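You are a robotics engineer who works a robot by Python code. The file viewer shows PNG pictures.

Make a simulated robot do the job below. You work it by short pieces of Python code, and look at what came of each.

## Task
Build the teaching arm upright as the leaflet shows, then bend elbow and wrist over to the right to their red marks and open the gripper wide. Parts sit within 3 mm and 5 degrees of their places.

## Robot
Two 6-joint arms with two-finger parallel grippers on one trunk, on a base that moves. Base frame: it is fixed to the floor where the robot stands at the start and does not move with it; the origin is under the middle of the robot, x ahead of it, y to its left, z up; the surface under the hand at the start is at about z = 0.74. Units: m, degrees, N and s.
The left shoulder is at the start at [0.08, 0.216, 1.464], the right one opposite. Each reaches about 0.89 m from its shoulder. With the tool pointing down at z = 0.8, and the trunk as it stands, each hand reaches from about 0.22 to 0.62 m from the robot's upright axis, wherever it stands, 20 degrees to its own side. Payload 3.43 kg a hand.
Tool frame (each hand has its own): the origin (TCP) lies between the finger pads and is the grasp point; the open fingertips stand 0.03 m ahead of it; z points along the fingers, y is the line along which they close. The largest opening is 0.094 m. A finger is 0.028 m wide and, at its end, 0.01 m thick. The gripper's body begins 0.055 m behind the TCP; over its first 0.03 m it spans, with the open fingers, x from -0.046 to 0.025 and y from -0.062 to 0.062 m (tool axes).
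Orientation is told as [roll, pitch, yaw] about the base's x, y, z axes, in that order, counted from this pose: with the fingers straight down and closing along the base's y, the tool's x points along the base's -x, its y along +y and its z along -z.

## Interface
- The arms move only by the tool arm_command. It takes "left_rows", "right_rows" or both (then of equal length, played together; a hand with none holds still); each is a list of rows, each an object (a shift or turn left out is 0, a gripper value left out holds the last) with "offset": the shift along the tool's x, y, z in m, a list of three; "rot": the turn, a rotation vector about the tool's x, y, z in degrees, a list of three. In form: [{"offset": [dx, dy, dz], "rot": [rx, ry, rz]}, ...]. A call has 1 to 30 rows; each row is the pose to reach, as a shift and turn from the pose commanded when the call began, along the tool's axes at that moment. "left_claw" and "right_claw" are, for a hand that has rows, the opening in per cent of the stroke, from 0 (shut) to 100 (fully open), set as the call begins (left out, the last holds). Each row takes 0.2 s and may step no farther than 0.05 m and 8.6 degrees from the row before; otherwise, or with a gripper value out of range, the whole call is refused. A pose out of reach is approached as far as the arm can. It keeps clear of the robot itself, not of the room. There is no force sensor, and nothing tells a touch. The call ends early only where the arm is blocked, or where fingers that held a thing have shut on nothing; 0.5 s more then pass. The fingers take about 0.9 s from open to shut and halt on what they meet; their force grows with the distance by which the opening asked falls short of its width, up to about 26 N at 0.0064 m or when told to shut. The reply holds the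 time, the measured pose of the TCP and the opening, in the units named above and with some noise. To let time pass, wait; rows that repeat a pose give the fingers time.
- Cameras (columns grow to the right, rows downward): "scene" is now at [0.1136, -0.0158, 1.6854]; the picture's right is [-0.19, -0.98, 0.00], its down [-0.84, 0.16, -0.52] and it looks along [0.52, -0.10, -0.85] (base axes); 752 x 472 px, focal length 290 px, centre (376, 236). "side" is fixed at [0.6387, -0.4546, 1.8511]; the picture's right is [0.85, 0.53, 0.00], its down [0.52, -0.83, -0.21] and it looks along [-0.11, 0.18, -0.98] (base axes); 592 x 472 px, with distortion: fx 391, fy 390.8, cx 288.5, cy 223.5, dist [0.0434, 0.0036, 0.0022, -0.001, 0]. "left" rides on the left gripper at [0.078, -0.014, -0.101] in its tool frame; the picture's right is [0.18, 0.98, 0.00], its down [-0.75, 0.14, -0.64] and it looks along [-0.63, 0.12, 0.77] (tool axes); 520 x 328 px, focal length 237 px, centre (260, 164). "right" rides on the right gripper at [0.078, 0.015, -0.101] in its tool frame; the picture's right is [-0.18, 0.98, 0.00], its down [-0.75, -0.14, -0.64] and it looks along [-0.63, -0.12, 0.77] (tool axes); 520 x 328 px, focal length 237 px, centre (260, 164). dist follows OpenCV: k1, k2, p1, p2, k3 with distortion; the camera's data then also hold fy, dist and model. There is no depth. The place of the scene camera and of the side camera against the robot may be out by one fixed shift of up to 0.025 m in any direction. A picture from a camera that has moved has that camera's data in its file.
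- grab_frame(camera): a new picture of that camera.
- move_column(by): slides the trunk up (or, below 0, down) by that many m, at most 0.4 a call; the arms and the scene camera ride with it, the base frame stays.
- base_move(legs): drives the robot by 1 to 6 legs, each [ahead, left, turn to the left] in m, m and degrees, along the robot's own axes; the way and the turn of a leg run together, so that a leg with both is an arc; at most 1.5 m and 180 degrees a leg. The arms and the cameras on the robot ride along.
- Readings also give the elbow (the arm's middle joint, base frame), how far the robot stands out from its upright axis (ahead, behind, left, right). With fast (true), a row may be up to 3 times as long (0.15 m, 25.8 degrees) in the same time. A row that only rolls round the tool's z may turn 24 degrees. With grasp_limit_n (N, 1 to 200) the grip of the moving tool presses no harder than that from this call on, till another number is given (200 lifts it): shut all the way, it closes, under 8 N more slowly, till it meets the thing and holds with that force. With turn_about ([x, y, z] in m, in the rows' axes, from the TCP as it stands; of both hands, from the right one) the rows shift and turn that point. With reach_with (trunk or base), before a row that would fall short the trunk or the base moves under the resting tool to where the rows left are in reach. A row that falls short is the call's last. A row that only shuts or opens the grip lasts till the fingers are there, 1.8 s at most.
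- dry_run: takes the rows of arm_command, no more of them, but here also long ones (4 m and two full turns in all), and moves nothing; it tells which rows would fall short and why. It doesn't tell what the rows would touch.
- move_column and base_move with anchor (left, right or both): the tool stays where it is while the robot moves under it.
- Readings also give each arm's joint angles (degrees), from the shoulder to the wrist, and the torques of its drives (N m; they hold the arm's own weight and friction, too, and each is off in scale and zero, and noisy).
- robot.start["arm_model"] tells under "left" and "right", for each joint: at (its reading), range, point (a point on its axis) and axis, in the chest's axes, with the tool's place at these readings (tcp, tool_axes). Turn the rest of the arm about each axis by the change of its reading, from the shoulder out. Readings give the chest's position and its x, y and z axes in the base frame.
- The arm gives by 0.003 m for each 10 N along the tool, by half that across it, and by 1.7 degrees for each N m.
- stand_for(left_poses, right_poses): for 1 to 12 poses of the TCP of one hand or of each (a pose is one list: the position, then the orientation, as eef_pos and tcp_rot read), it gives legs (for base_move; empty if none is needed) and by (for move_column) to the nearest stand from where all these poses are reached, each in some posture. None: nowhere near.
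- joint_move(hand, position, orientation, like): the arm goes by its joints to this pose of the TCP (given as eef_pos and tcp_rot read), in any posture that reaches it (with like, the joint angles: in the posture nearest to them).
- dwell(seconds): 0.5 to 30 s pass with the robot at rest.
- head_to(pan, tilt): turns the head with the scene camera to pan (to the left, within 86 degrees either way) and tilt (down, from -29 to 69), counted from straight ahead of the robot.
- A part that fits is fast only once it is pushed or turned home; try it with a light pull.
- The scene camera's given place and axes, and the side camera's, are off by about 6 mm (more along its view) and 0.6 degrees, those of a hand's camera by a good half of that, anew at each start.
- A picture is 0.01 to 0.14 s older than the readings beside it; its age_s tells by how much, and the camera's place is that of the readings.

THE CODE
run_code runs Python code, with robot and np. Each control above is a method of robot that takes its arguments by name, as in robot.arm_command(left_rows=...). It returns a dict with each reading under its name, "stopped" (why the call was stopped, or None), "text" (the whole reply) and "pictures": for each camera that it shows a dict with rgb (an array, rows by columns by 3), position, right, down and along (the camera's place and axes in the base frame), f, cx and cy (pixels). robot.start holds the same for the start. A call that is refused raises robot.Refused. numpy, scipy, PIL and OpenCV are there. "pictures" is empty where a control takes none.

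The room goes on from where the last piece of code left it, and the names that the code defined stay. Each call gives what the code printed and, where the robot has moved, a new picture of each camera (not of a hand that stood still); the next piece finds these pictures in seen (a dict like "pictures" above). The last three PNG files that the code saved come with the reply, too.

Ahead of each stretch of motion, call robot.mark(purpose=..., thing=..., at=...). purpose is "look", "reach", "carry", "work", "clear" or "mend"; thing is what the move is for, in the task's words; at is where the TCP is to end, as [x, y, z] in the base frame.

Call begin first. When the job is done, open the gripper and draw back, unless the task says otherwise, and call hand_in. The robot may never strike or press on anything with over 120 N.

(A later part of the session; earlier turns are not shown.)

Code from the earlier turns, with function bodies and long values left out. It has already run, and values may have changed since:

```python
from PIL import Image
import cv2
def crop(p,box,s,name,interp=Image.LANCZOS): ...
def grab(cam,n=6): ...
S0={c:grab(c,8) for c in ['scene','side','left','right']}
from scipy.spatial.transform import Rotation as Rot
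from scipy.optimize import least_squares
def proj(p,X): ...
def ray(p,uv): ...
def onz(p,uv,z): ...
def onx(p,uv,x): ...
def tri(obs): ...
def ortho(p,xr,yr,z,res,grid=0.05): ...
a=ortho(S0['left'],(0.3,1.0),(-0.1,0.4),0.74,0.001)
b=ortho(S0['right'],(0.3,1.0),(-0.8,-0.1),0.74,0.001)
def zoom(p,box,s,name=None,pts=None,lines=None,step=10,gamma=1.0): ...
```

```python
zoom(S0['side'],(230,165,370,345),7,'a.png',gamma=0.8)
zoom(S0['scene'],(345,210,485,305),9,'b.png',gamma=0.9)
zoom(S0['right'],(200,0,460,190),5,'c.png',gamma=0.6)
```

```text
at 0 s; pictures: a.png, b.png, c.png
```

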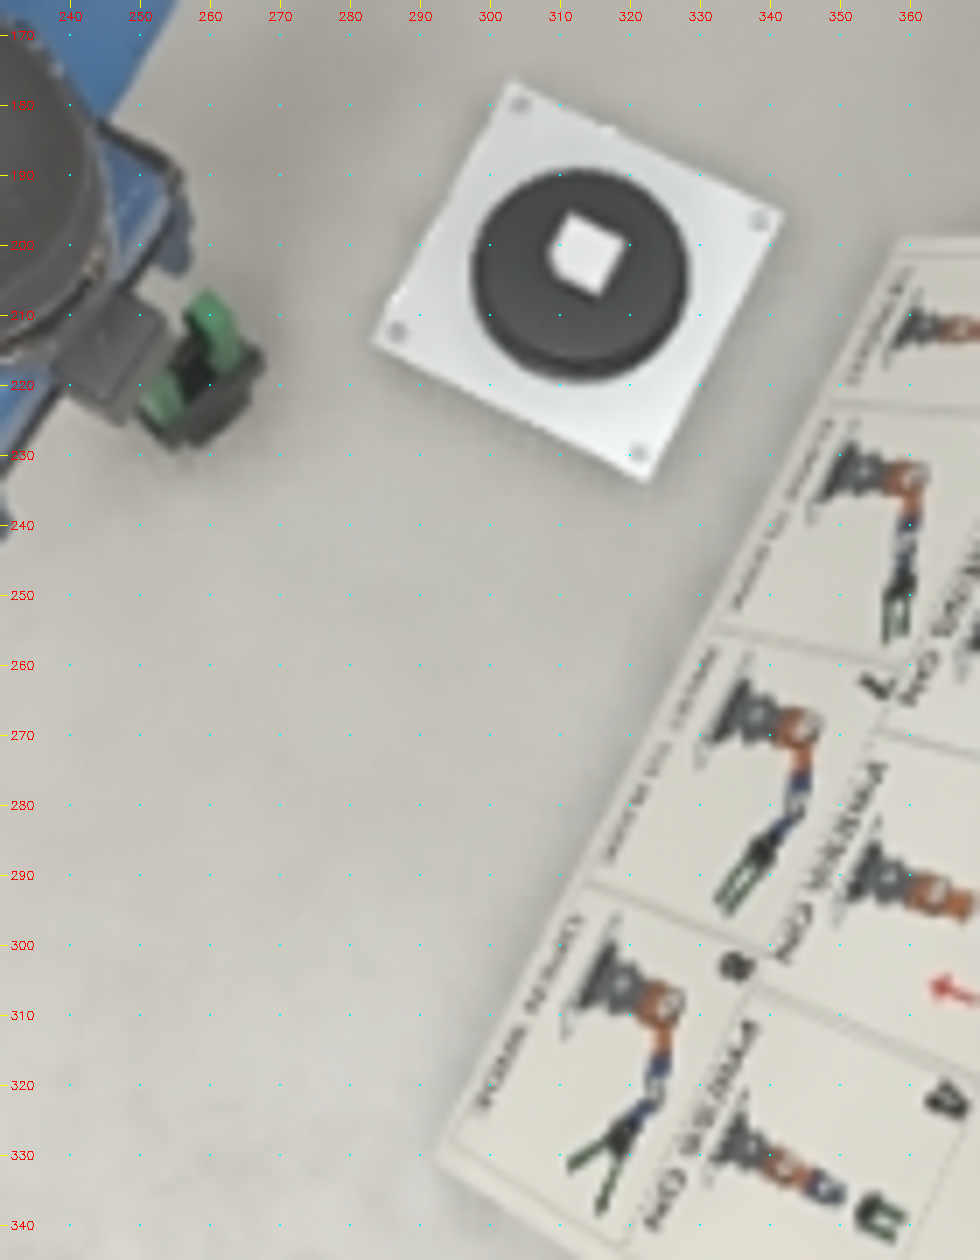

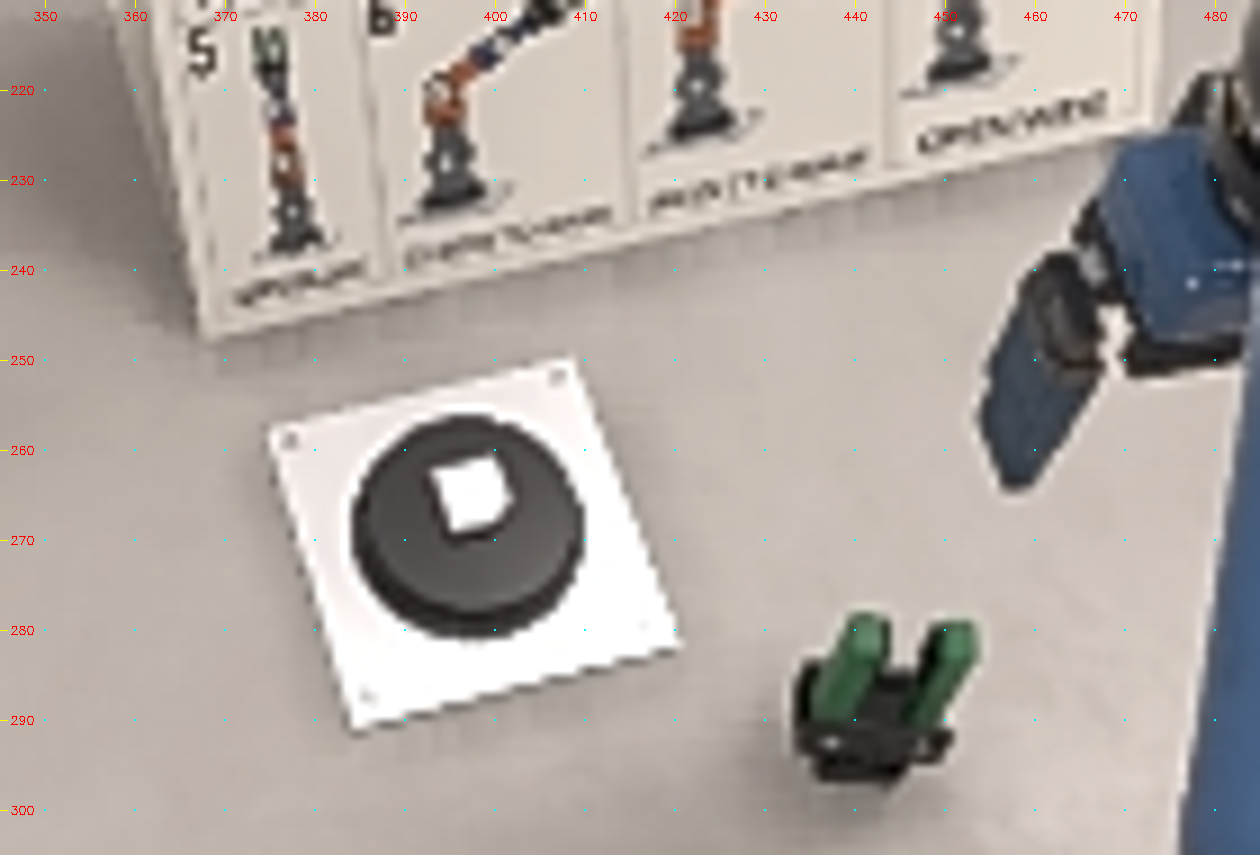

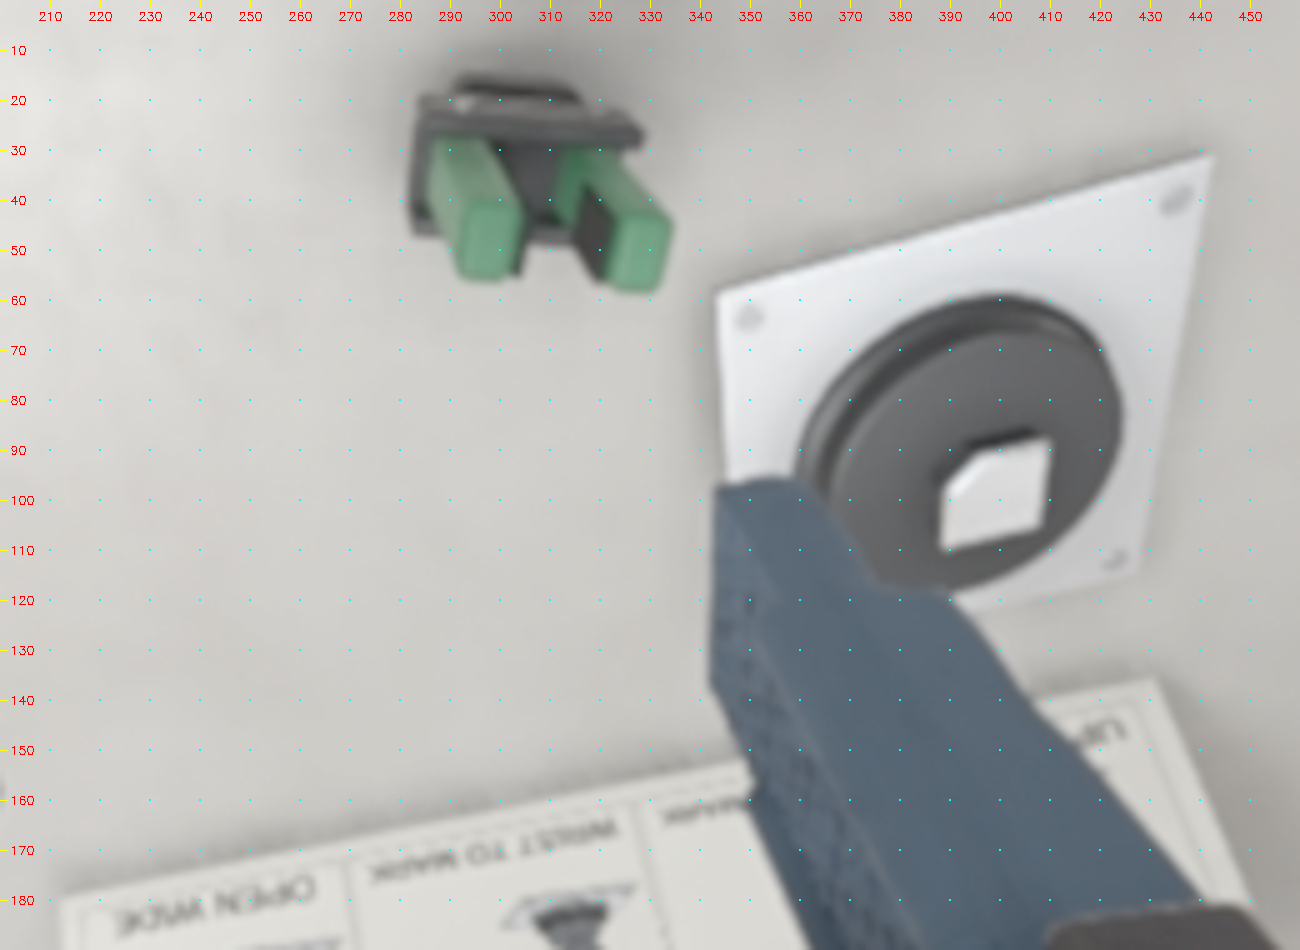

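```python
pts0={
'pNL':{'side':(302.9,176.3),'scene':(384.2,291.1),'right':(442.6,31.0)},
'pNR':{'side':(283.0,214.0),'scene':(421.0,281.8),'right':(343.0,58.6)},
'pFL':{'side':(342.1,195.6),'scene':(374.6,257.6),'right':(427.8,114.2)},
'pFR':{'side':(322.6,234.0),'scene':(408.6,249.8)},
'peg0':{'side':(313.6,201.3),'scene':(397.6,264.8),'right':(398.8,98.8)},
'lBL':{'side':(358.3,199.0),'scene':(367.7,247.6),'right':(431.5,135.6),'left':(93,18)},
'lBR':{'side':(291.7,330.7),'right':(211.6,179.0)},
'lTR':{'side':(358,374.2),'scene':(477,144.5)},
'lTL':{'side':(440,197),'scene':(354.5,166.7)},
'jawL':{'side':(259,209.3),'scene':(441.4,280.2),'right':(328,50.3)},
'jawR':{'side':(252.3,222.6),'scene':(451.3,281),'right':(297.4,48.2)},
'pegO':{'side':(411.5,108),'scene':(286.8,245.2),'left':(278.9,75.0)},
'pegB':{'side':(418.7,146.9),'scene':(310,227.8),'left':(215.5,109.7)},
'pegG':{'side':(344.9,396.1),'scene':(478.7,167.3)},
'tNR':{'side':(160,334),'scene':(558,288),'right':(14,45)},
'oF1':{'side':(400.4,111.3),'left':(180+812/9,15+312/9)},
'oF3':{'side':(419.2,110),'left':(180+945/9,15+677/9),'scene':(265+250/14,215+378/14)},
'bF1':{'side':(412.4,142.4),'left':(180+405/9,15+703/9)},
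'bF2':{'side':(424.2,144.6),'left':(180+455/9,15+880/9),'scene':(265+557/14,215+188/14)},
'bF3':{'side':(421.8,155),'left':(180+265/9,15+907/9),'scene':(265+675/14,215+142/14)},
}
def adj(p,d):
    q=dict(p); R=Rot.from_rotvec(d[3:6]).as_matrix()
    q['position']=p['position']+d[:3]
    for k in ('right','down','along'): q[k]=R@p[k]
    return q
cams=['scene','side','left','right']; names=list(pts0)
X0=np.array([tri([(S0[c],uv) for c,uv in pts0[n].items()])[0] for n in names])
def res(v):
    r=[];C={}
    for i,c in enumerate(cams):
        d=v[6*i:6*i+6];C[c]=adj(S0[c],d)
        r+=list(d[:3]/(0.012 if i<2 else 0.0025))+list(np.degrees(d[3:])/(0.45 if i<2 else 0.25))
    X=v[24:].reshape(-1,3)
    for n,x in zip(names,X):
        for c,uv in pts0[n].items(): r+=list((proj(C[c],x)-uv)/0.4)
    r+=list((X[:4,2]-X[:4,2].mean())/0.0003)
    return np.array(r)
s=least_squares(res,np.r_[np.zeros(24),X0.ravel()],loss='soft_l1',x_scale=0.001)
D0={c:s.x[6*i:6*i+6] for i,c in enumerate(cams)}
for c in cams: print(c,D0[c][:3],np.degrees(D0[c][3:]))
C0={c:adj(S0[c],D0[c]) for c in cams}
XP=dict(zip(names,s.x[24:].reshape(-1,3)))
for n in names: print(n,XP[n],{c:np.round(proj(C0[c],XP[n])-uv,1) for c,uv in pts0[n].items()})
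```

```text
scene [ 0.0108 -0.0016 -0.0138] [-0.2493  0.0697  0.4029]
side [-0.0028 -0.003  -0.0013] [-0.0899  0.0476  0.0759]
left [-0.0014  0.0012  0.0074] [-0.0145  0.0068 -0.0456]
right [ 0.0011 -0.001  -0.003 ] [-0.1238  0.0914 -0.2685]
pNL [ 0.4667 -0.1124  0.7447] {'side': array([-0. ,  0.2]), 'scene': array([ 0.2, -0.2]), 'right': array([ 0.1, -0.1])}
pNR [ 0.4778 -0.2421  0.7447] {'side': array([-0.4,  0.3]), 'scene': array([-0.2, -0.4]), 'right': array([ 0.1, -0.1])}
pFL [ 0.5949 -0.1005  0.7448] {'side': array([ 0.1, -0.3]), 'scene': array([-0.4,  0.4]), 'right': array([-0.3,  0.1])}
pFR [ 0.606  -0.23    0.7447] {'side': array([-0.1, -0. ]), 'scene': array([-0. , -0.1])}
peg0 [ 0.537  -0.171   0.7805] {'side': array([-0.1,  0.2]), 'scene': array([-0.1,  0. ]), 'right': array([ 0.1, -0. ])}
lBL [ 0.6403 -0.0838  0.7461] {'side': array([ 0.2, -0.5]), 'scene': array([-0.2,  0. ]), 'right': array([-0.2,  0. ]), 'left': array([-0.1, -0. ])}
lBR [ 0.6732 -0.504   0.7431] {'side': array([-0.1,  0.1]), 'right': array([0.1, 0. ])}
lTR [ 0.8226 -0.4922  1.0051] {'side': array([ 0., -0.]), 'scene': array([0., 0.])}
lTL [ 0.7904 -0.0728  1.0071] {'side': array([ 0.1, -0. ]), 'scene': array([0.1, 0.1])}
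jawL [ 0.4328 -0.2839  0.8434] {'side': array([0.3, 0.5]), 'scene': array([ 0.8, -0.1]), 'right': array([ 0.2, -0.1])}
jawR [ 0.4287 -0.3136  0.8306] {'side': array([-0. , -3.4]), 'scene': array([-0.4,  0.4]), 'right': array([-0.2,  0.2])}
pegO [0.6327 0.1788 0.8589] {'side': array([-0.1,  0.1]), 'scene': array([ 0.1, -0.2]), 'left': array([ 0.1, -0. ])}
pegB [0.7066 0.1056 0.8295] {'side': array([ 0.2, -0. ]), 'scene': array([0., 0.]), 'left': array([-0. , -0.1])}
pegG [ 0.8526 -0.5563  0.8592] {'side': array([-0.1,  0. ]), 'scene': array([-0.1, -0. ])}
tNR [ 0.3744 -0.7007  0.7368] {'side': array([ 0.1, -0. ]), 'scene': array([ 0.2, -0. ]), 'right': array([ 0., -0.])}
oF1 [0.6116 0.1643 0.843 ] {'side': array([0., 0.]), 'left': array([-0., -0.])}
oF3 [0.6538 0.1926 0.8472] {'side': array([ 0., -0.]), 'left': array([0.1, 0. ]), 'scene': array([ 0.5, -0. ])}
bF1 [0.6859 0.1157 0.8154] {'side': array([ 0.1, -0. ]), 'left': array([-0., -0.])}
bF2 [0.716  0.1267 0.8149] {'side': array([-0.4,  0.1]), 'left': array([-0. ,  0.3]), 'scene': array([-0.2,  0.4])}
bF3 [0.7258 0.0958 0.8158] {'side': array([-0.,  0.]), 'left': array([ 0., -0.]), 'scene': array([-0.1, -0.1])}
at 0 s; pictures: none, as the robot has not moved
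```

```python
def plane(p,O,U,V,ur,vr,res,interp=cv2.INTER_CUBIC):
    us=np.arange(ur[0],ur[1],res); vs=np.arange(vr[1],vr[0],-res)
    Uu,Vv=np.meshgrid(us,vs)
    X=np.asarray(O)+Uu[...,None]*np.asarray(U)+Vv[...,None]*np.asarray(V)
    uv=proj(p,X).astype(np.float32)-0.5
    return cv2.remap(p['rgb'],uv[...,0],uv[...,1],interp)
nrm=lambda v:np.asarray(v,float)/np.linalg.norm(v)
LU=nrm(XP['lBR']-XP['lBL']);LV=nrm(XP['lTL']-XP['lBL'])
Image.fromarray(plane(C0['scene'],XP['lBL'],LU,LV,(0,0.425),(0,0.305),0.0003)).save('a.png')
Image.fromarray(plane(C0['side'],XP['lBL'],LU,LV,(0,0.425),(0,0.305),0.0003)).save('b.png')
a=plane(C0['left'],XP['lBL'],LU,LV,(0,0.14),(0,0.25),0.00025);b=plane(C0['right'],XP['lBL'],LU,LV,(0.18,0.425),(0,0.25),0.00025)
Image.fromarray(np.hstack([a,b])).save('c.png')
for n,uv in dict(a=(337.3,382.5),b=(355.2,388.5),c=(350.2,408),d=(332.5,401.8)).items(): print(n,onz(C0['side'],uv,0.846))
```

```text
a [ 0.8252 -0.5414  0.846 ]
b [ 0.8679 -0.5299  0.846 ]
c [ 0.879  -0.5729  0.846 ]
d [ 0.8371 -0.5839  0.846 ]
at 0 s; pictures: a.png, b.png, c.png
```

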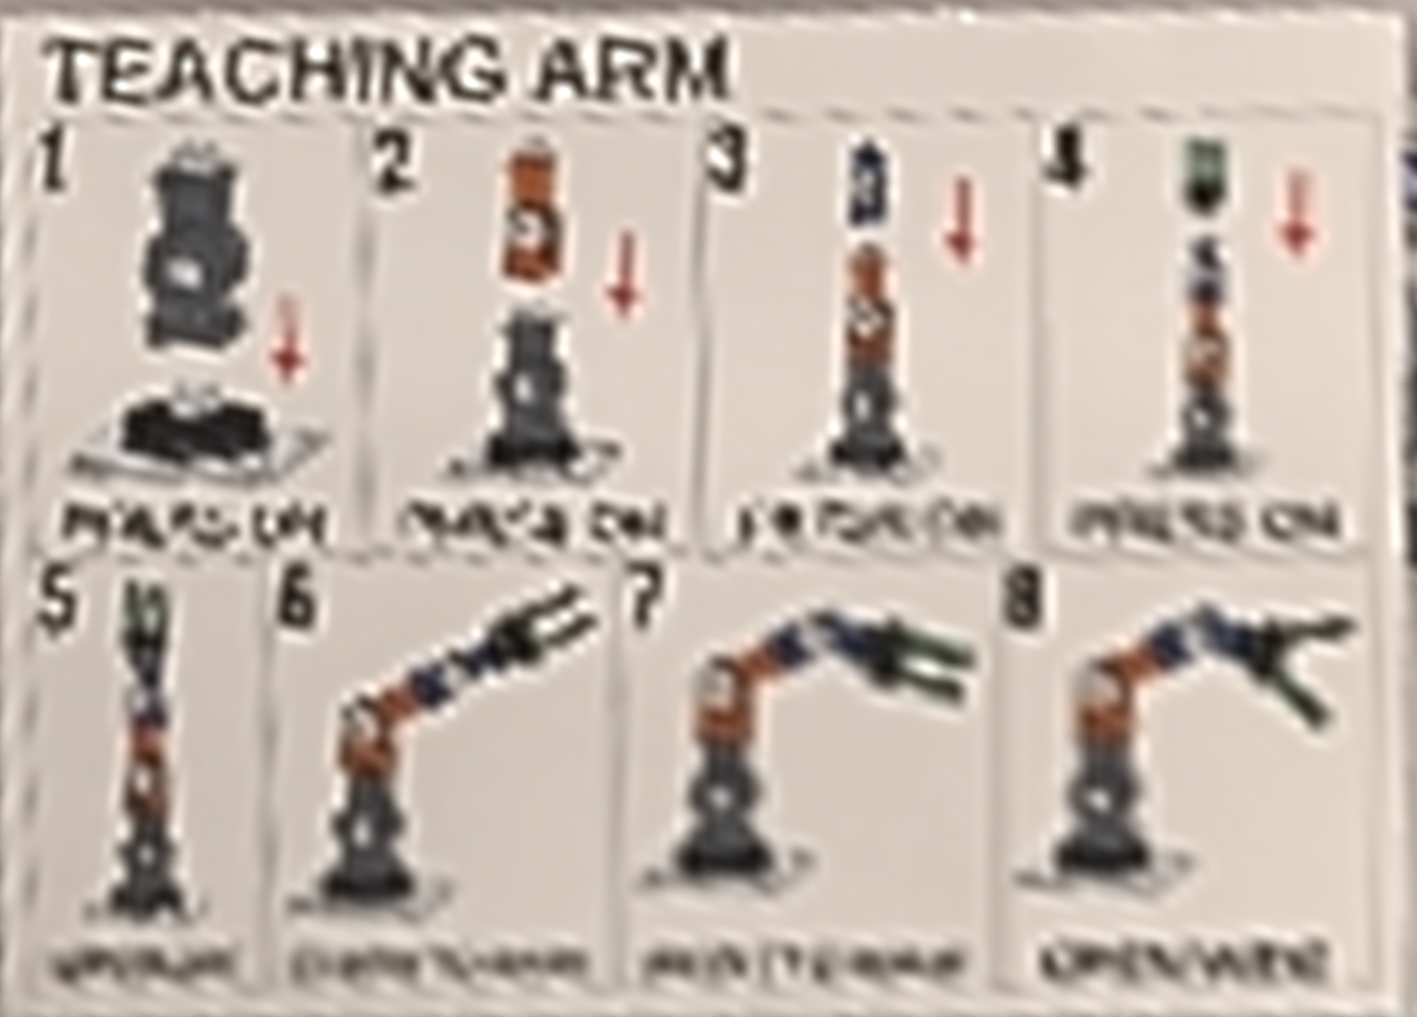

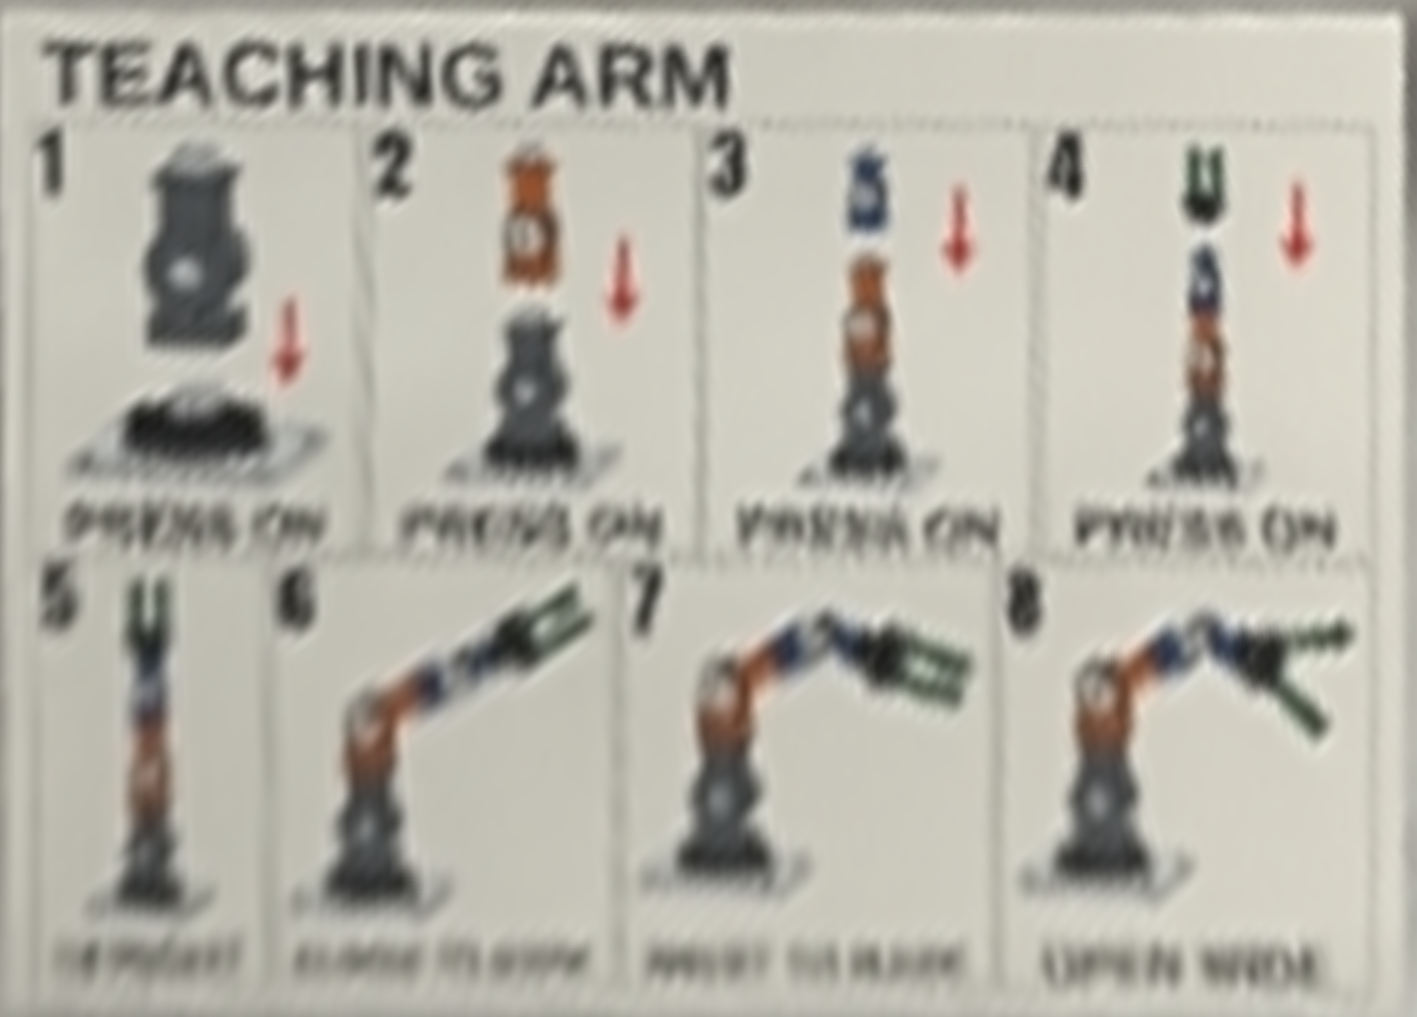

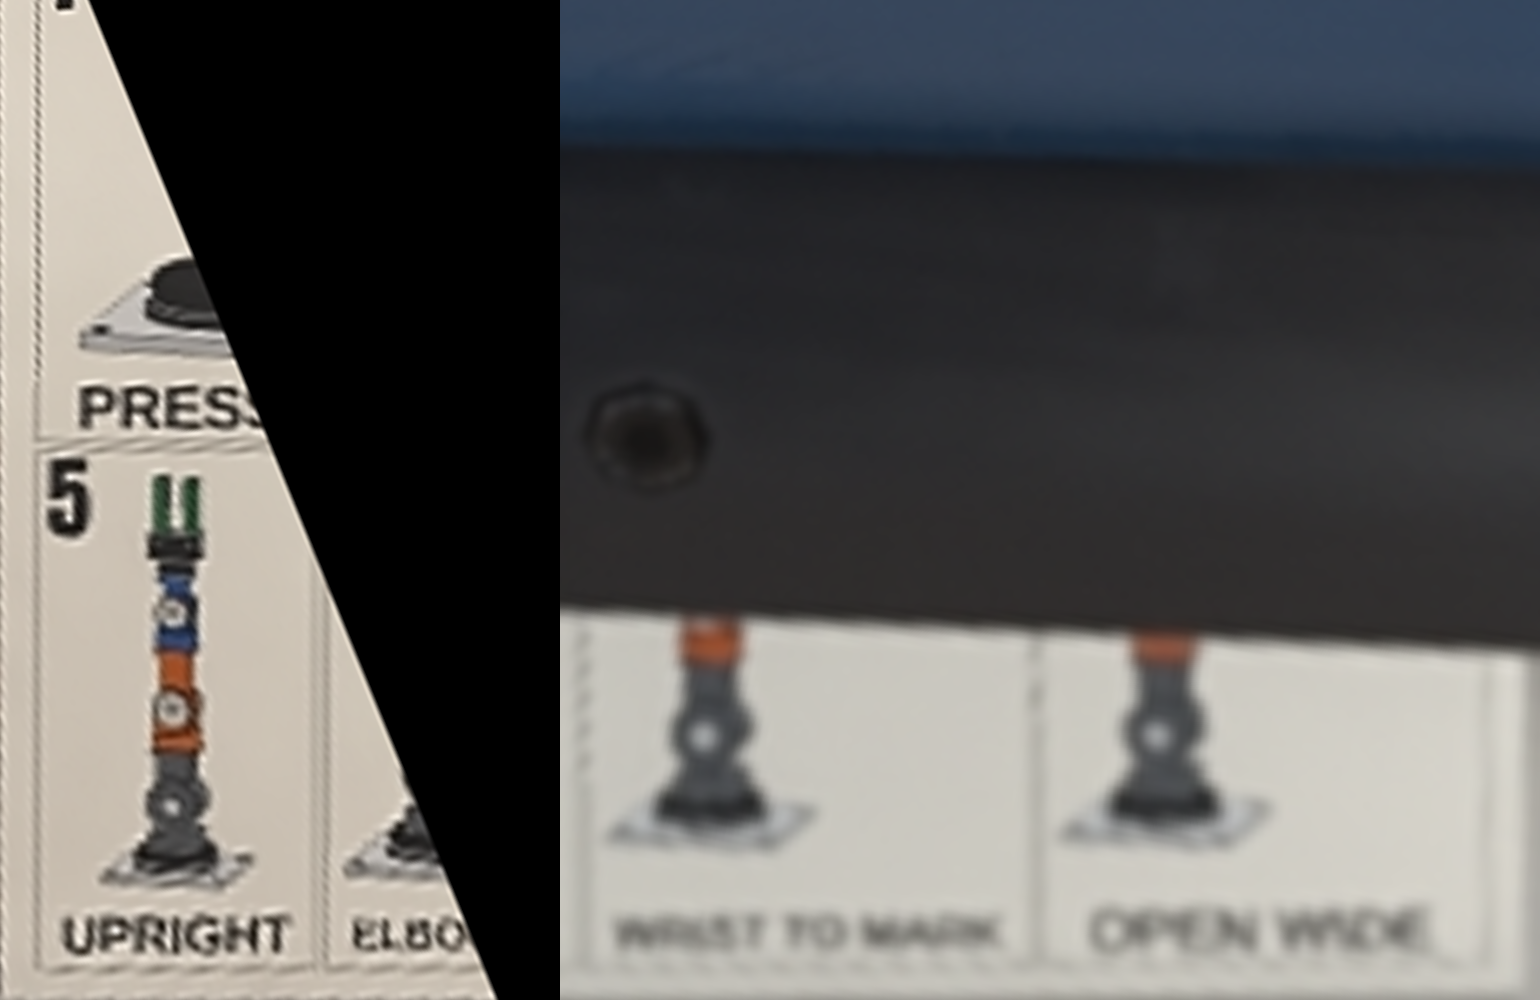

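```python
zoom(S0['side'],(40,0,380,260),4,'a.png',step=20)
zoom(S0['scene'],(220,320,480,472),5,'b.png',step=20)
print(robot.stand_for(right_poses=[[0.852,-0.557,0.84,0,0,15],[0.852,-0.557,0.9,0,0,15]]))
print(robot.stand_for(right_poses=[[0.852,-0.557,0.84,0,-30,15],[0.852,-0.557,0.9,0,-30,15]]))
print(robot.stand_for(right_poses=[[0.852,-0.557,0.84,0,0,15],[0.537,-0.171,0.87,0,0,5],[0.537,-0.171,0.92,0,0,5]]))
print(tri([(C0['side'],(258.5,121)),(C0['scene'],(335,432))]))
```

```text
{'stopped': None, 'text': 'legs: [[0.15, -0.225, 0.0], [0.0, 0.0, 30.0]]\nby: -0.2', 'legs': [[0.15, -0.225, 0.0], [0.0, 0.0, 30.0]], 'by': -0.2, 'pictures': {}}
{'stopped': None, 'text': 'legs: [[0.15, -0.225, 0.0]]\nby: -0.4', 'legs': [[0.15, -0.225, 0.0]], 'by': -0.4, 'pictures': {}}
{'stopped': None, 'text': 'legs: [[0.15, -0.375, 0.0], [0.0, 0.0, 60.0]]\nby: 0.0', 'legs': [[0.15, -0.375, 0.0], [0.0, 0.0, 60.0]], 'by': 0.0, 'pictures': {}}
(array([0.0937, 0.1499, 0.2658]), [array([-0.1,  0.1]), array([-0.1, -0.1])])
at 0 s; pictures: scene, side, a.png, b.png
```

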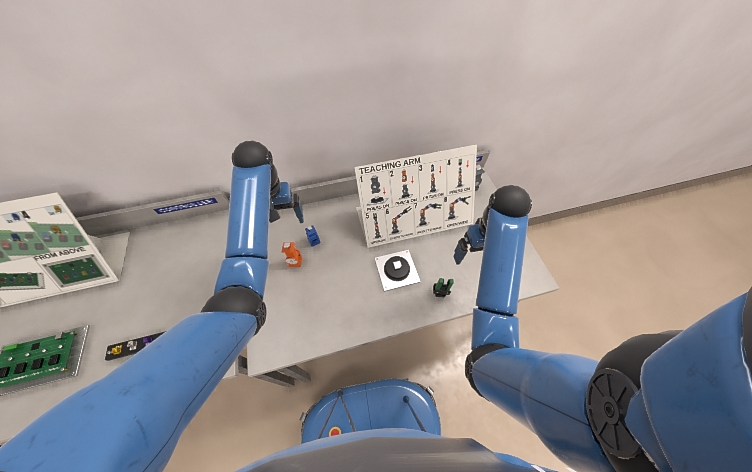

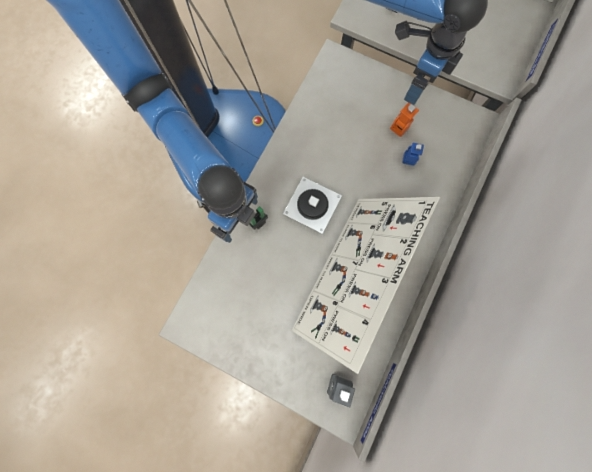

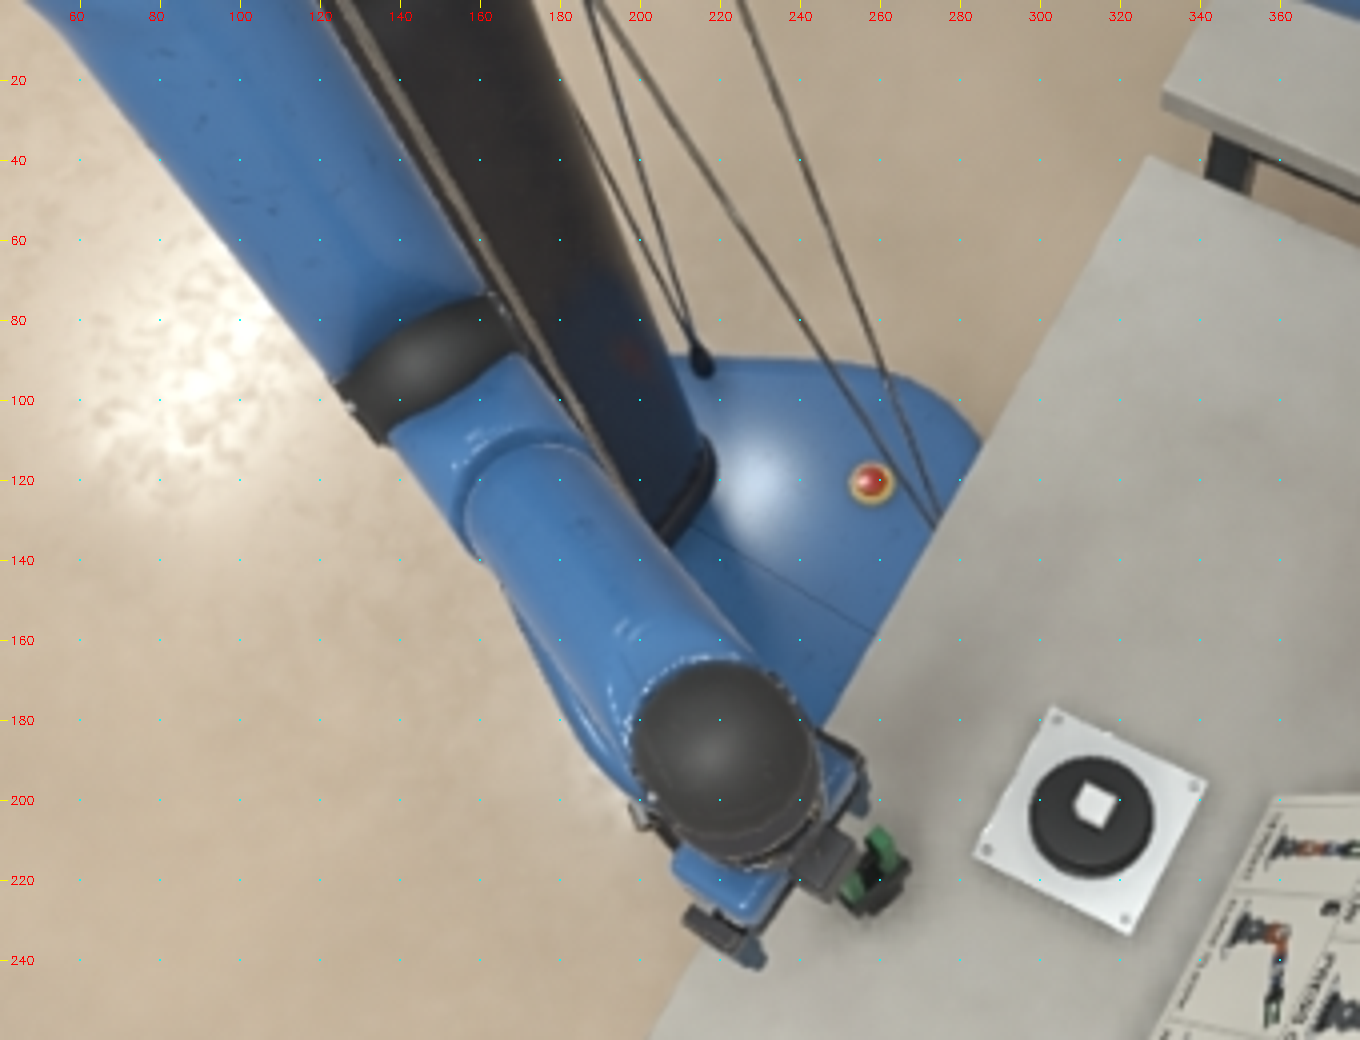

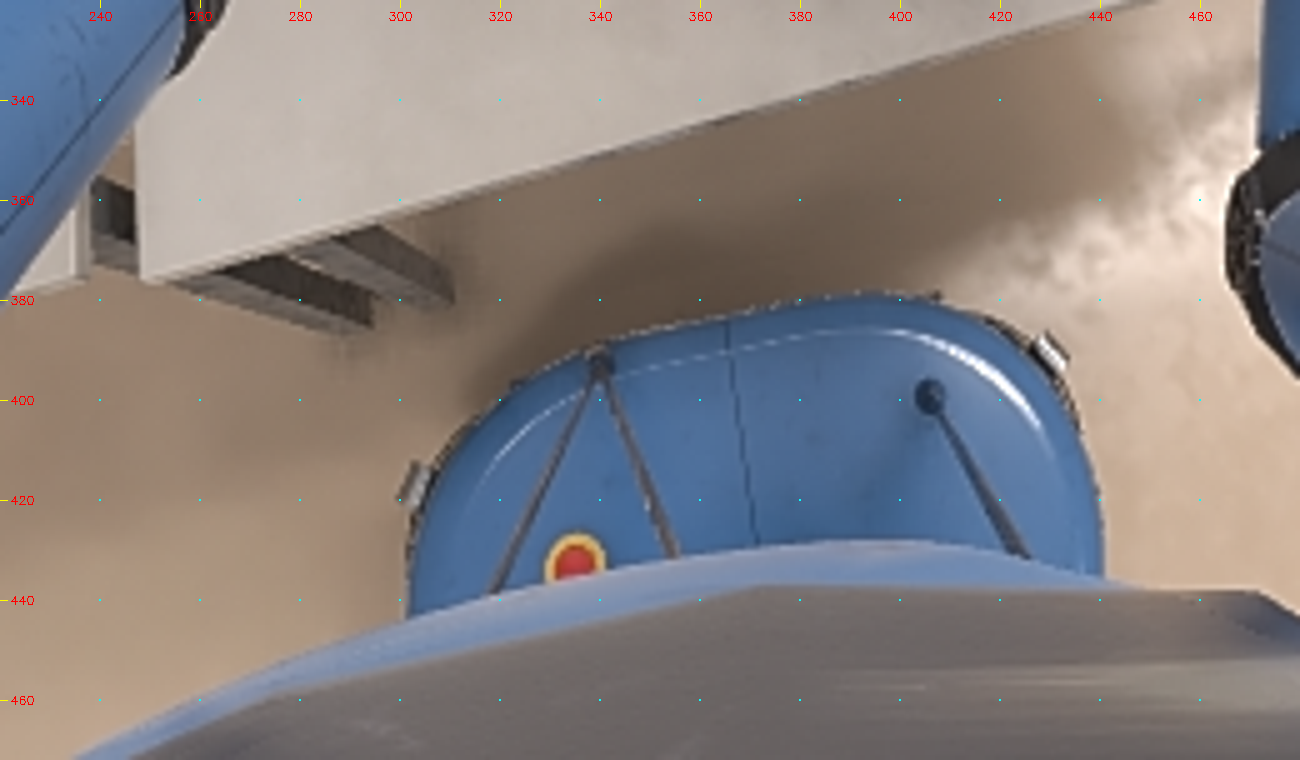

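```python
sc,sd=C0['scene'],C0['side']
for uv in [(311,380),(310,375),(304,382),(294,385)]: print('leg',onz(sc,uv,0))
print('table NL',onz(sc,(248,376),0.74),onz(sd,(327,38.5),0.74),'FR',onz(sd,(354,446),0.74))
for uv in [(302,440),(302,416),(323,396),(365,383),(407,378),(432,388),(440,425)]: print('base',onz(sc,uv,0.12),onz(sc,uv,0.2))
def lineplane(p,a,b): n=np.cross(ray(p,a),ray(p,b)); return nrm(n),nrm(n)@p['position']
for A,B in [(((339,394),(318.5,438.5)),((274.5,128),(225.5,0))),(((340.5,394),(354.8,431)),((274,131),(191,5)))]:
    n1,d1=lineplane(sc,*A);n2,d2=lineplane(sd,*B)
    for z in (0.25,0.65,0.74): print('rod',np.linalg.solve([n1,n2,[0,0,1]],[d1,d2,z]))
AM=robot.start['arm_model']
R0=np.diag([-1.,1,-1])
def rpy2R(r): return Rot.from_euler('xyz',r,degrees=True).as_matrix()@R0
def R2rpy(R): return Rot.from_matrix(R@R0).as_euler('xyz',degrees=True)
def fk(h,q):
    m=AM[h];R=np.eye(3);t=np.zeros(3);pts=[]
    for i in range(7):
        p=np.array(m['point'][i]);a=np.array(m['axis'][i]); pts.append(R@p+t)
        Ri=Rot.from_rotvec(a*np.radians(q[i]-m['at'][i])).as_matrix()
        t=t+R@(p-Ri@p);R=R@Ri
    return R@np.array(m['tcp'])+t,R@np.array(m['tool_axes']).T,np.array(pts)
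def ik(h,pos,R,chest=(0,0,1.4642,0),q0=None):
    m=AM[h];Rc=Rot.from_euler('z',chest[3],degrees=True).as_matrix();c=np.array(chest[:3])
    p=Rc.T@(np.array(pos)-c);Rr=Rc.T@R; idx=[0,1,3,4,5,6]
    lo=np.array(m['range'])[idx,0];hi=np.array(m['range'])[idx,1]
    x0=np.clip(np.array(m['at'] if q0 is None else q0)[idx],lo+.5,hi-.5)
    def f(x):
        a,b,_=fk(h,np.insert(x,2,0)); return np.r_[(a-p)*1000,np.degrees(Rot.from_matrix(b@Rr.T).as_rotvec())*3]
    s=least_squares(f,x0,bounds=(lo,hi)); q=np.insert(s.x,2,0)
    return np.round(q,1),round(float(np.linalg.norm(s.fun)),1),fk(h,q)[2]@Rc.T+c
def TR(yaw,tilt=0,roll=0):
    # tilt: fingers lean forward (away from robot); roll: about the yawed forward axis
    return (Rot.from_euler('z',yaw,degrees=True)*Rot.from_euler('x',roll,degrees=True)*Rot.from_euler('y',-tilt,degrees=True)).as_matrix()@R0
for ch in [(0.15,-0.3,1.264,5),(0.15,-0.3,1.364,5),(0.15,-0.3,1.364,20),(0.12,-0.3,1.3,20),(0.12,-0.3,1.364,20),(0.1,-0.3,1.264,5),(0.1,-0.33,1.3,15)]:
    for tilt in (0,20,30,40):
        q,e,pp=ik('right',(0.852,-0.557,0.835),TR(15,tilt),ch); q2,e2,p2=ik('right',(0.537,-0.171,0.87),TR(5,tilt),ch)
        print(ch,tilt,q,e,pp[3],'|',q2,e2)
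```

```text
leg [0.3323 0.2795 0.    ]
leg [0.3569 0.2831 0.    ]
leg [0.3295 0.3156 0.    ]
leg [0.3247 0.3668 0.    ]
table NL [0.2834 0.3273 0.74  ] [0.2867 0.325  0.74  ] FR [ 0.9566 -0.656   0.74  ]
base [0.0869 0.3119 0.12  ] [0.0888 0.2949 0.2   ]
base [0.1769 0.3077 0.12  ] [0.1742 0.2909 0.2   ]
base [0.2396 0.2071 0.12  ] [0.2337 0.1955 0.2   ]
base [0.2583 0.0047 0.12  ] [0.2514 0.0036 0.2   ]
base [ 0.2435 -0.1984  0.12  ] [ 0.2373 -0.1891  0.2   ]
base [ 0.1805 -0.3054  0.12  ] [ 0.1776 -0.2906  0.2   ]
base [ 0.0316 -0.2997  0.12  ] [ 0.0364 -0.2852  0.2   ]
rod [0.2366 0.1119 0.25  ]
rod [0.1571 0.1089 0.65  ]
rod [0.1392 0.1083 0.74  ]
rod [0.2426 0.119  0.25  ]
rod [0.1559 0.0648 0.65  ]
rod [0.1364 0.0527 0.74  ]
(0.15, -0.3, 1.264, 5) 0 [  9.7  45.9   0.   50.9   0.  -96.9 -19.7] 0.0 [ 0.5334 -0.5311  1.0388] | [ -44.4   15.9    0.   105.8    0.  -115.    44.4] 24.1
(0.15, -0.3, 1.264, 5) 20 [ 12.2  32.2   0.   73.4   7.4 -87.1 -21.3] 0.0 [ 0.471  -0.5358  0.9774] | [ -51.5   12.     0.   111.6  -16.5 -110.1   43.9] 0.0
(0.15, -0.3, 1.264, 5) 30 [ 13.5  26.6   0.   80.   11.7 -79.  -22.9] 0.0 [ 0.4416 -0.5369  0.9569] | [ -55.3    8.2    0.   113.7  -24.9 -102.6   45.6] 0.0
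(0.15, -0.3, 1.264, 5) 40 [ 14.9  21.6   0.   84.1  16.8 -69.4 -25.7] 0.0 [ 0.4138 -0.5368  0.941 ] | [-59.2   4.6   0.  114.3 -33.6 -94.7  48.9] 0.0
(0.15, -0.3, 1.364, 5) 0 [  9.7  55.9   0.   12.5   0.  -67.9 -19.7] 2.2 [ 0.568  -0.5339  1.1919] | [ -44.4   14.8    0.    91.2    0.  -106.    44.4] 0.0
(0.15, -0.3, 1.364, 5) 20 [ 12.2  32.2   0.   55.5   7.9 -69.3 -23.8] 0.0 [ 0.4709 -0.5358  1.0773] | [-51.5   7.1   0.   99.2 -15.5 -93.4  48.8] 0.0
(0.15, -0.3, 1.364, 5) 30 [ 13.5  26.3   0.   62.6  13.1 -61.6 -27. ] 0.0 [ 0.4397 -0.5366  1.0557] | [-55.3   3.7   0.  100.5 -24.3 -86.5  53. ] 0.0
(0.15, -0.3, 1.364, 5) 40 [ 14.9  21.6   0.   66.2  20.  -52.3 -32.1] 0.0 [ 0.4135 -0.5367  1.0409] | [-59.2   0.9   0.  100.1 -34.1 -79.8  58.9] 0.0
(0.15, -0.3, 1.364, 20) 0 [ 28.4  36.3   0.   50.6  -0.  -86.9 -23.4] 0.0 [ 0.5403 -0.511   1.0939] | [ -31.9    5.9    0.   102.9    0.  -108.8   46.9] 0.0
(0.15, -0.3, 1.364, 20) 20 [ 31.6  23.2   0.   70.2   9.1 -75.6 -27.5] 0.0 [ 0.4716 -0.5109  1.0456] | [-40.5  -1.3   0.  109.  -16.5 -95.9  52.1] 0.0
(0.15, -0.3, 1.364, 20) 30 [ 33.4  18.1   0.   75.1  15.  -67.1 -31. ] 0.0 [ 0.4425 -0.5096  1.0313] | [-45.2  -4.4   0.  109.6 -25.7 -89.3  56.9] 0.0
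(0.15, -0.3, 1.364, 20) 40 [ 35.2  13.9   0.   77.4  22.5 -57.5 -36.6] 0.0 [ 0.4175 -0.5077  1.0214] | [-49.9  -6.9   0.  108.4 -35.9 -83.4  63.3] 0.0
(0.12, -0.3, 1.3, 20) 0 [ 28.   41.9   0.   51.9  -0.  -93.9 -23. ] 0.0 [ 0.5357 -0.5128  1.0554] | [ -28.6    9.8    0.   108.6    0.  -115.    43.6] 12.3
(0.12, -0.3, 1.3, 20) 20 [ 30.9  28.7   0.   72.8   8.7 -83.5 -25.6] 0.0 [ 0.4715 -0.5146  1.0002] | [ -36.4    4.     0.   114.9  -16.1 -105.5   45.2] 0.0
(0.12, -0.3, 1.3, 20) 30 [ 32.6  23.4   0.   78.6  13.8 -75.4 -27.9] 0.0 [ 0.4424 -0.5142  0.9824] | [-40.6   0.3   0.  116.4 -24.6 -97.9  48.1] 0.0
(0.12, -0.3, 1.3, 20) 40 [ 34.2  18.8   0.   82.   20.1 -65.9 -31.7] 0.0 [ 0.4156 -0.5127  0.969 ] | [-44.9  -3.2   0.  116.3 -33.8 -90.3  52.7] 0.0
(0.12, -0.3, 1.364, 20) 0 [ 28.   45.4   0.   33.6  -0.  -79.1 -23. ] 0.0 [ 0.5501 -0.5148  1.1364] | [ -28.6    8.9    0.    99.2    0.  -108.    43.6] 0.0
(0.12, -0.3, 1.364, 20) 20 [ 30.9  28.9   0.   61.    9.1 -72.  -27.4] 0.0 [ 0.4725 -0.5148  1.0649] | [-36.4   1.1   0.  106.3 -15.5 -94.5  48.4] 0.0
(0.12, -0.3, 1.364, 20) 30 [ 32.6  23.5   0.   67.   14.9 -64.2 -31. ] 0.0 [ 0.4428 -0.5142  1.0466] | [-40.6  -2.2   0.  107.3 -24.4 -87.3  52.9] 0.0
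(0.12, -0.3, 1.364, 20) 40 [ 34.2  19.1   0.   70.   22.5 -55.1 -36.6] 0.0 [ 0.4175 -0.5131  1.0339] | [-44.9  -5.1   0.  106.6 -34.3 -80.6  59.2] 0.0
(0.1, -0.3, 1.264, 5) 0 [  9.3  65.1   0.   12.5   0.  -76.1 -19.3] 6.0 [ 0.5415 -0.5337  1.1454] | [ -39.8   22.3    0.    97.     0.  -115.    39.8] 16.0
(0.1, -0.3, 1.264, 5) 20 [ 11.5  42.1   0.   55.9   7.3 -79.4 -21.7] 0.0 [ 0.4667 -0.5387  1.0201] | [ -45.9   16.3    0.   105.5  -14.9 -107.    39.6] 0.0
(0.1, -0.3, 1.264, 5) 30 [ 12.8  35.6   0.   64.9  11.7 -72.8 -23.5] 0.0 [ 0.4369 -0.5404  0.991 ] | [-49.2  12.1   0.  108.5 -22.5 -99.2  41.3] 0.0
(0.1, -0.3, 1.264, 5) 40 [ 14.   30.2   0.   70.5  16.9 -64.2 -26.3] 0.0 [ 0.4097 -0.5413  0.9695] | [-52.5   8.2   0.  109.8 -30.6 -90.8  44.5] 0.0
(0.1, -0.33, 1.3, 15) 0 [ 18.6  51.7   0.   33.2   0.  -84.9 -18.6] 0.0 [ 0.5396 -0.5372  1.1048] | [ -33.7   19.8    0.    95.6    0.  -115.    43.7] 1.3
(0.1, -0.33, 1.3, 15) 20 [ 20.9  34.3   0.   63.4   7.2 -79.  -21.2] 0.0 [ 0.4664 -0.542   1.0217] | [ -40.5   12.2    0.   104.3  -15.7 -103.    45.1] 0.0
(0.1, -0.33, 1.3, 15) 30 [ 22.2  28.4   0.   70.6  11.5 -71.3 -23.2] 0.0 [ 0.4361 -0.5434  0.999 ] | [-44.1   8.5   0.  106.4 -24.  -95.7  47.6] 0.0
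(0.1, -0.33, 1.3, 15) 40 [ 23.5  23.4   0.   75.   16.9 -61.9 -26.6] 0.0 [ 0.4087 -0.5439  0.9823] | [-47.7   5.1   0.  106.9 -32.9 -88.2  51.6] 0.0
at 0 s; pictures: none, as the robot has not moved
```

```python
for i in range(4):
    r=robot.grab_frame(camera='right'); print(r['text'][:400]); print(r['pictures']['right']['position'], r['pictures']['right']['rgb'][50:52,50:53,0].ravel())
print(r.keys())
zoom(S0['left'],(40,70,460,290),3,'a.png',step=20,gamma=0.6)
zoom(S0['right'],(60,70,500,310),3,'b.png',step=20,gamma=0.6)
```

```text
taken
[ 0.3537 -0.3377  1.1059] [200 200 199 200 201 200]
taken
[ 0.3537 -0.3377  1.1059] [206 206 205 206 205 205]
taken
[ 0.3537 -0.3377  1.1059] [192 192 191 190 191 191]
taken
[ 0.3537 -0.3377  1.1059] [208 208 208 207 207 207]
dict_keys(['stopped', 'text', 'taken', 'pictures'])
at 0 s; pictures: a.png, b.png
```

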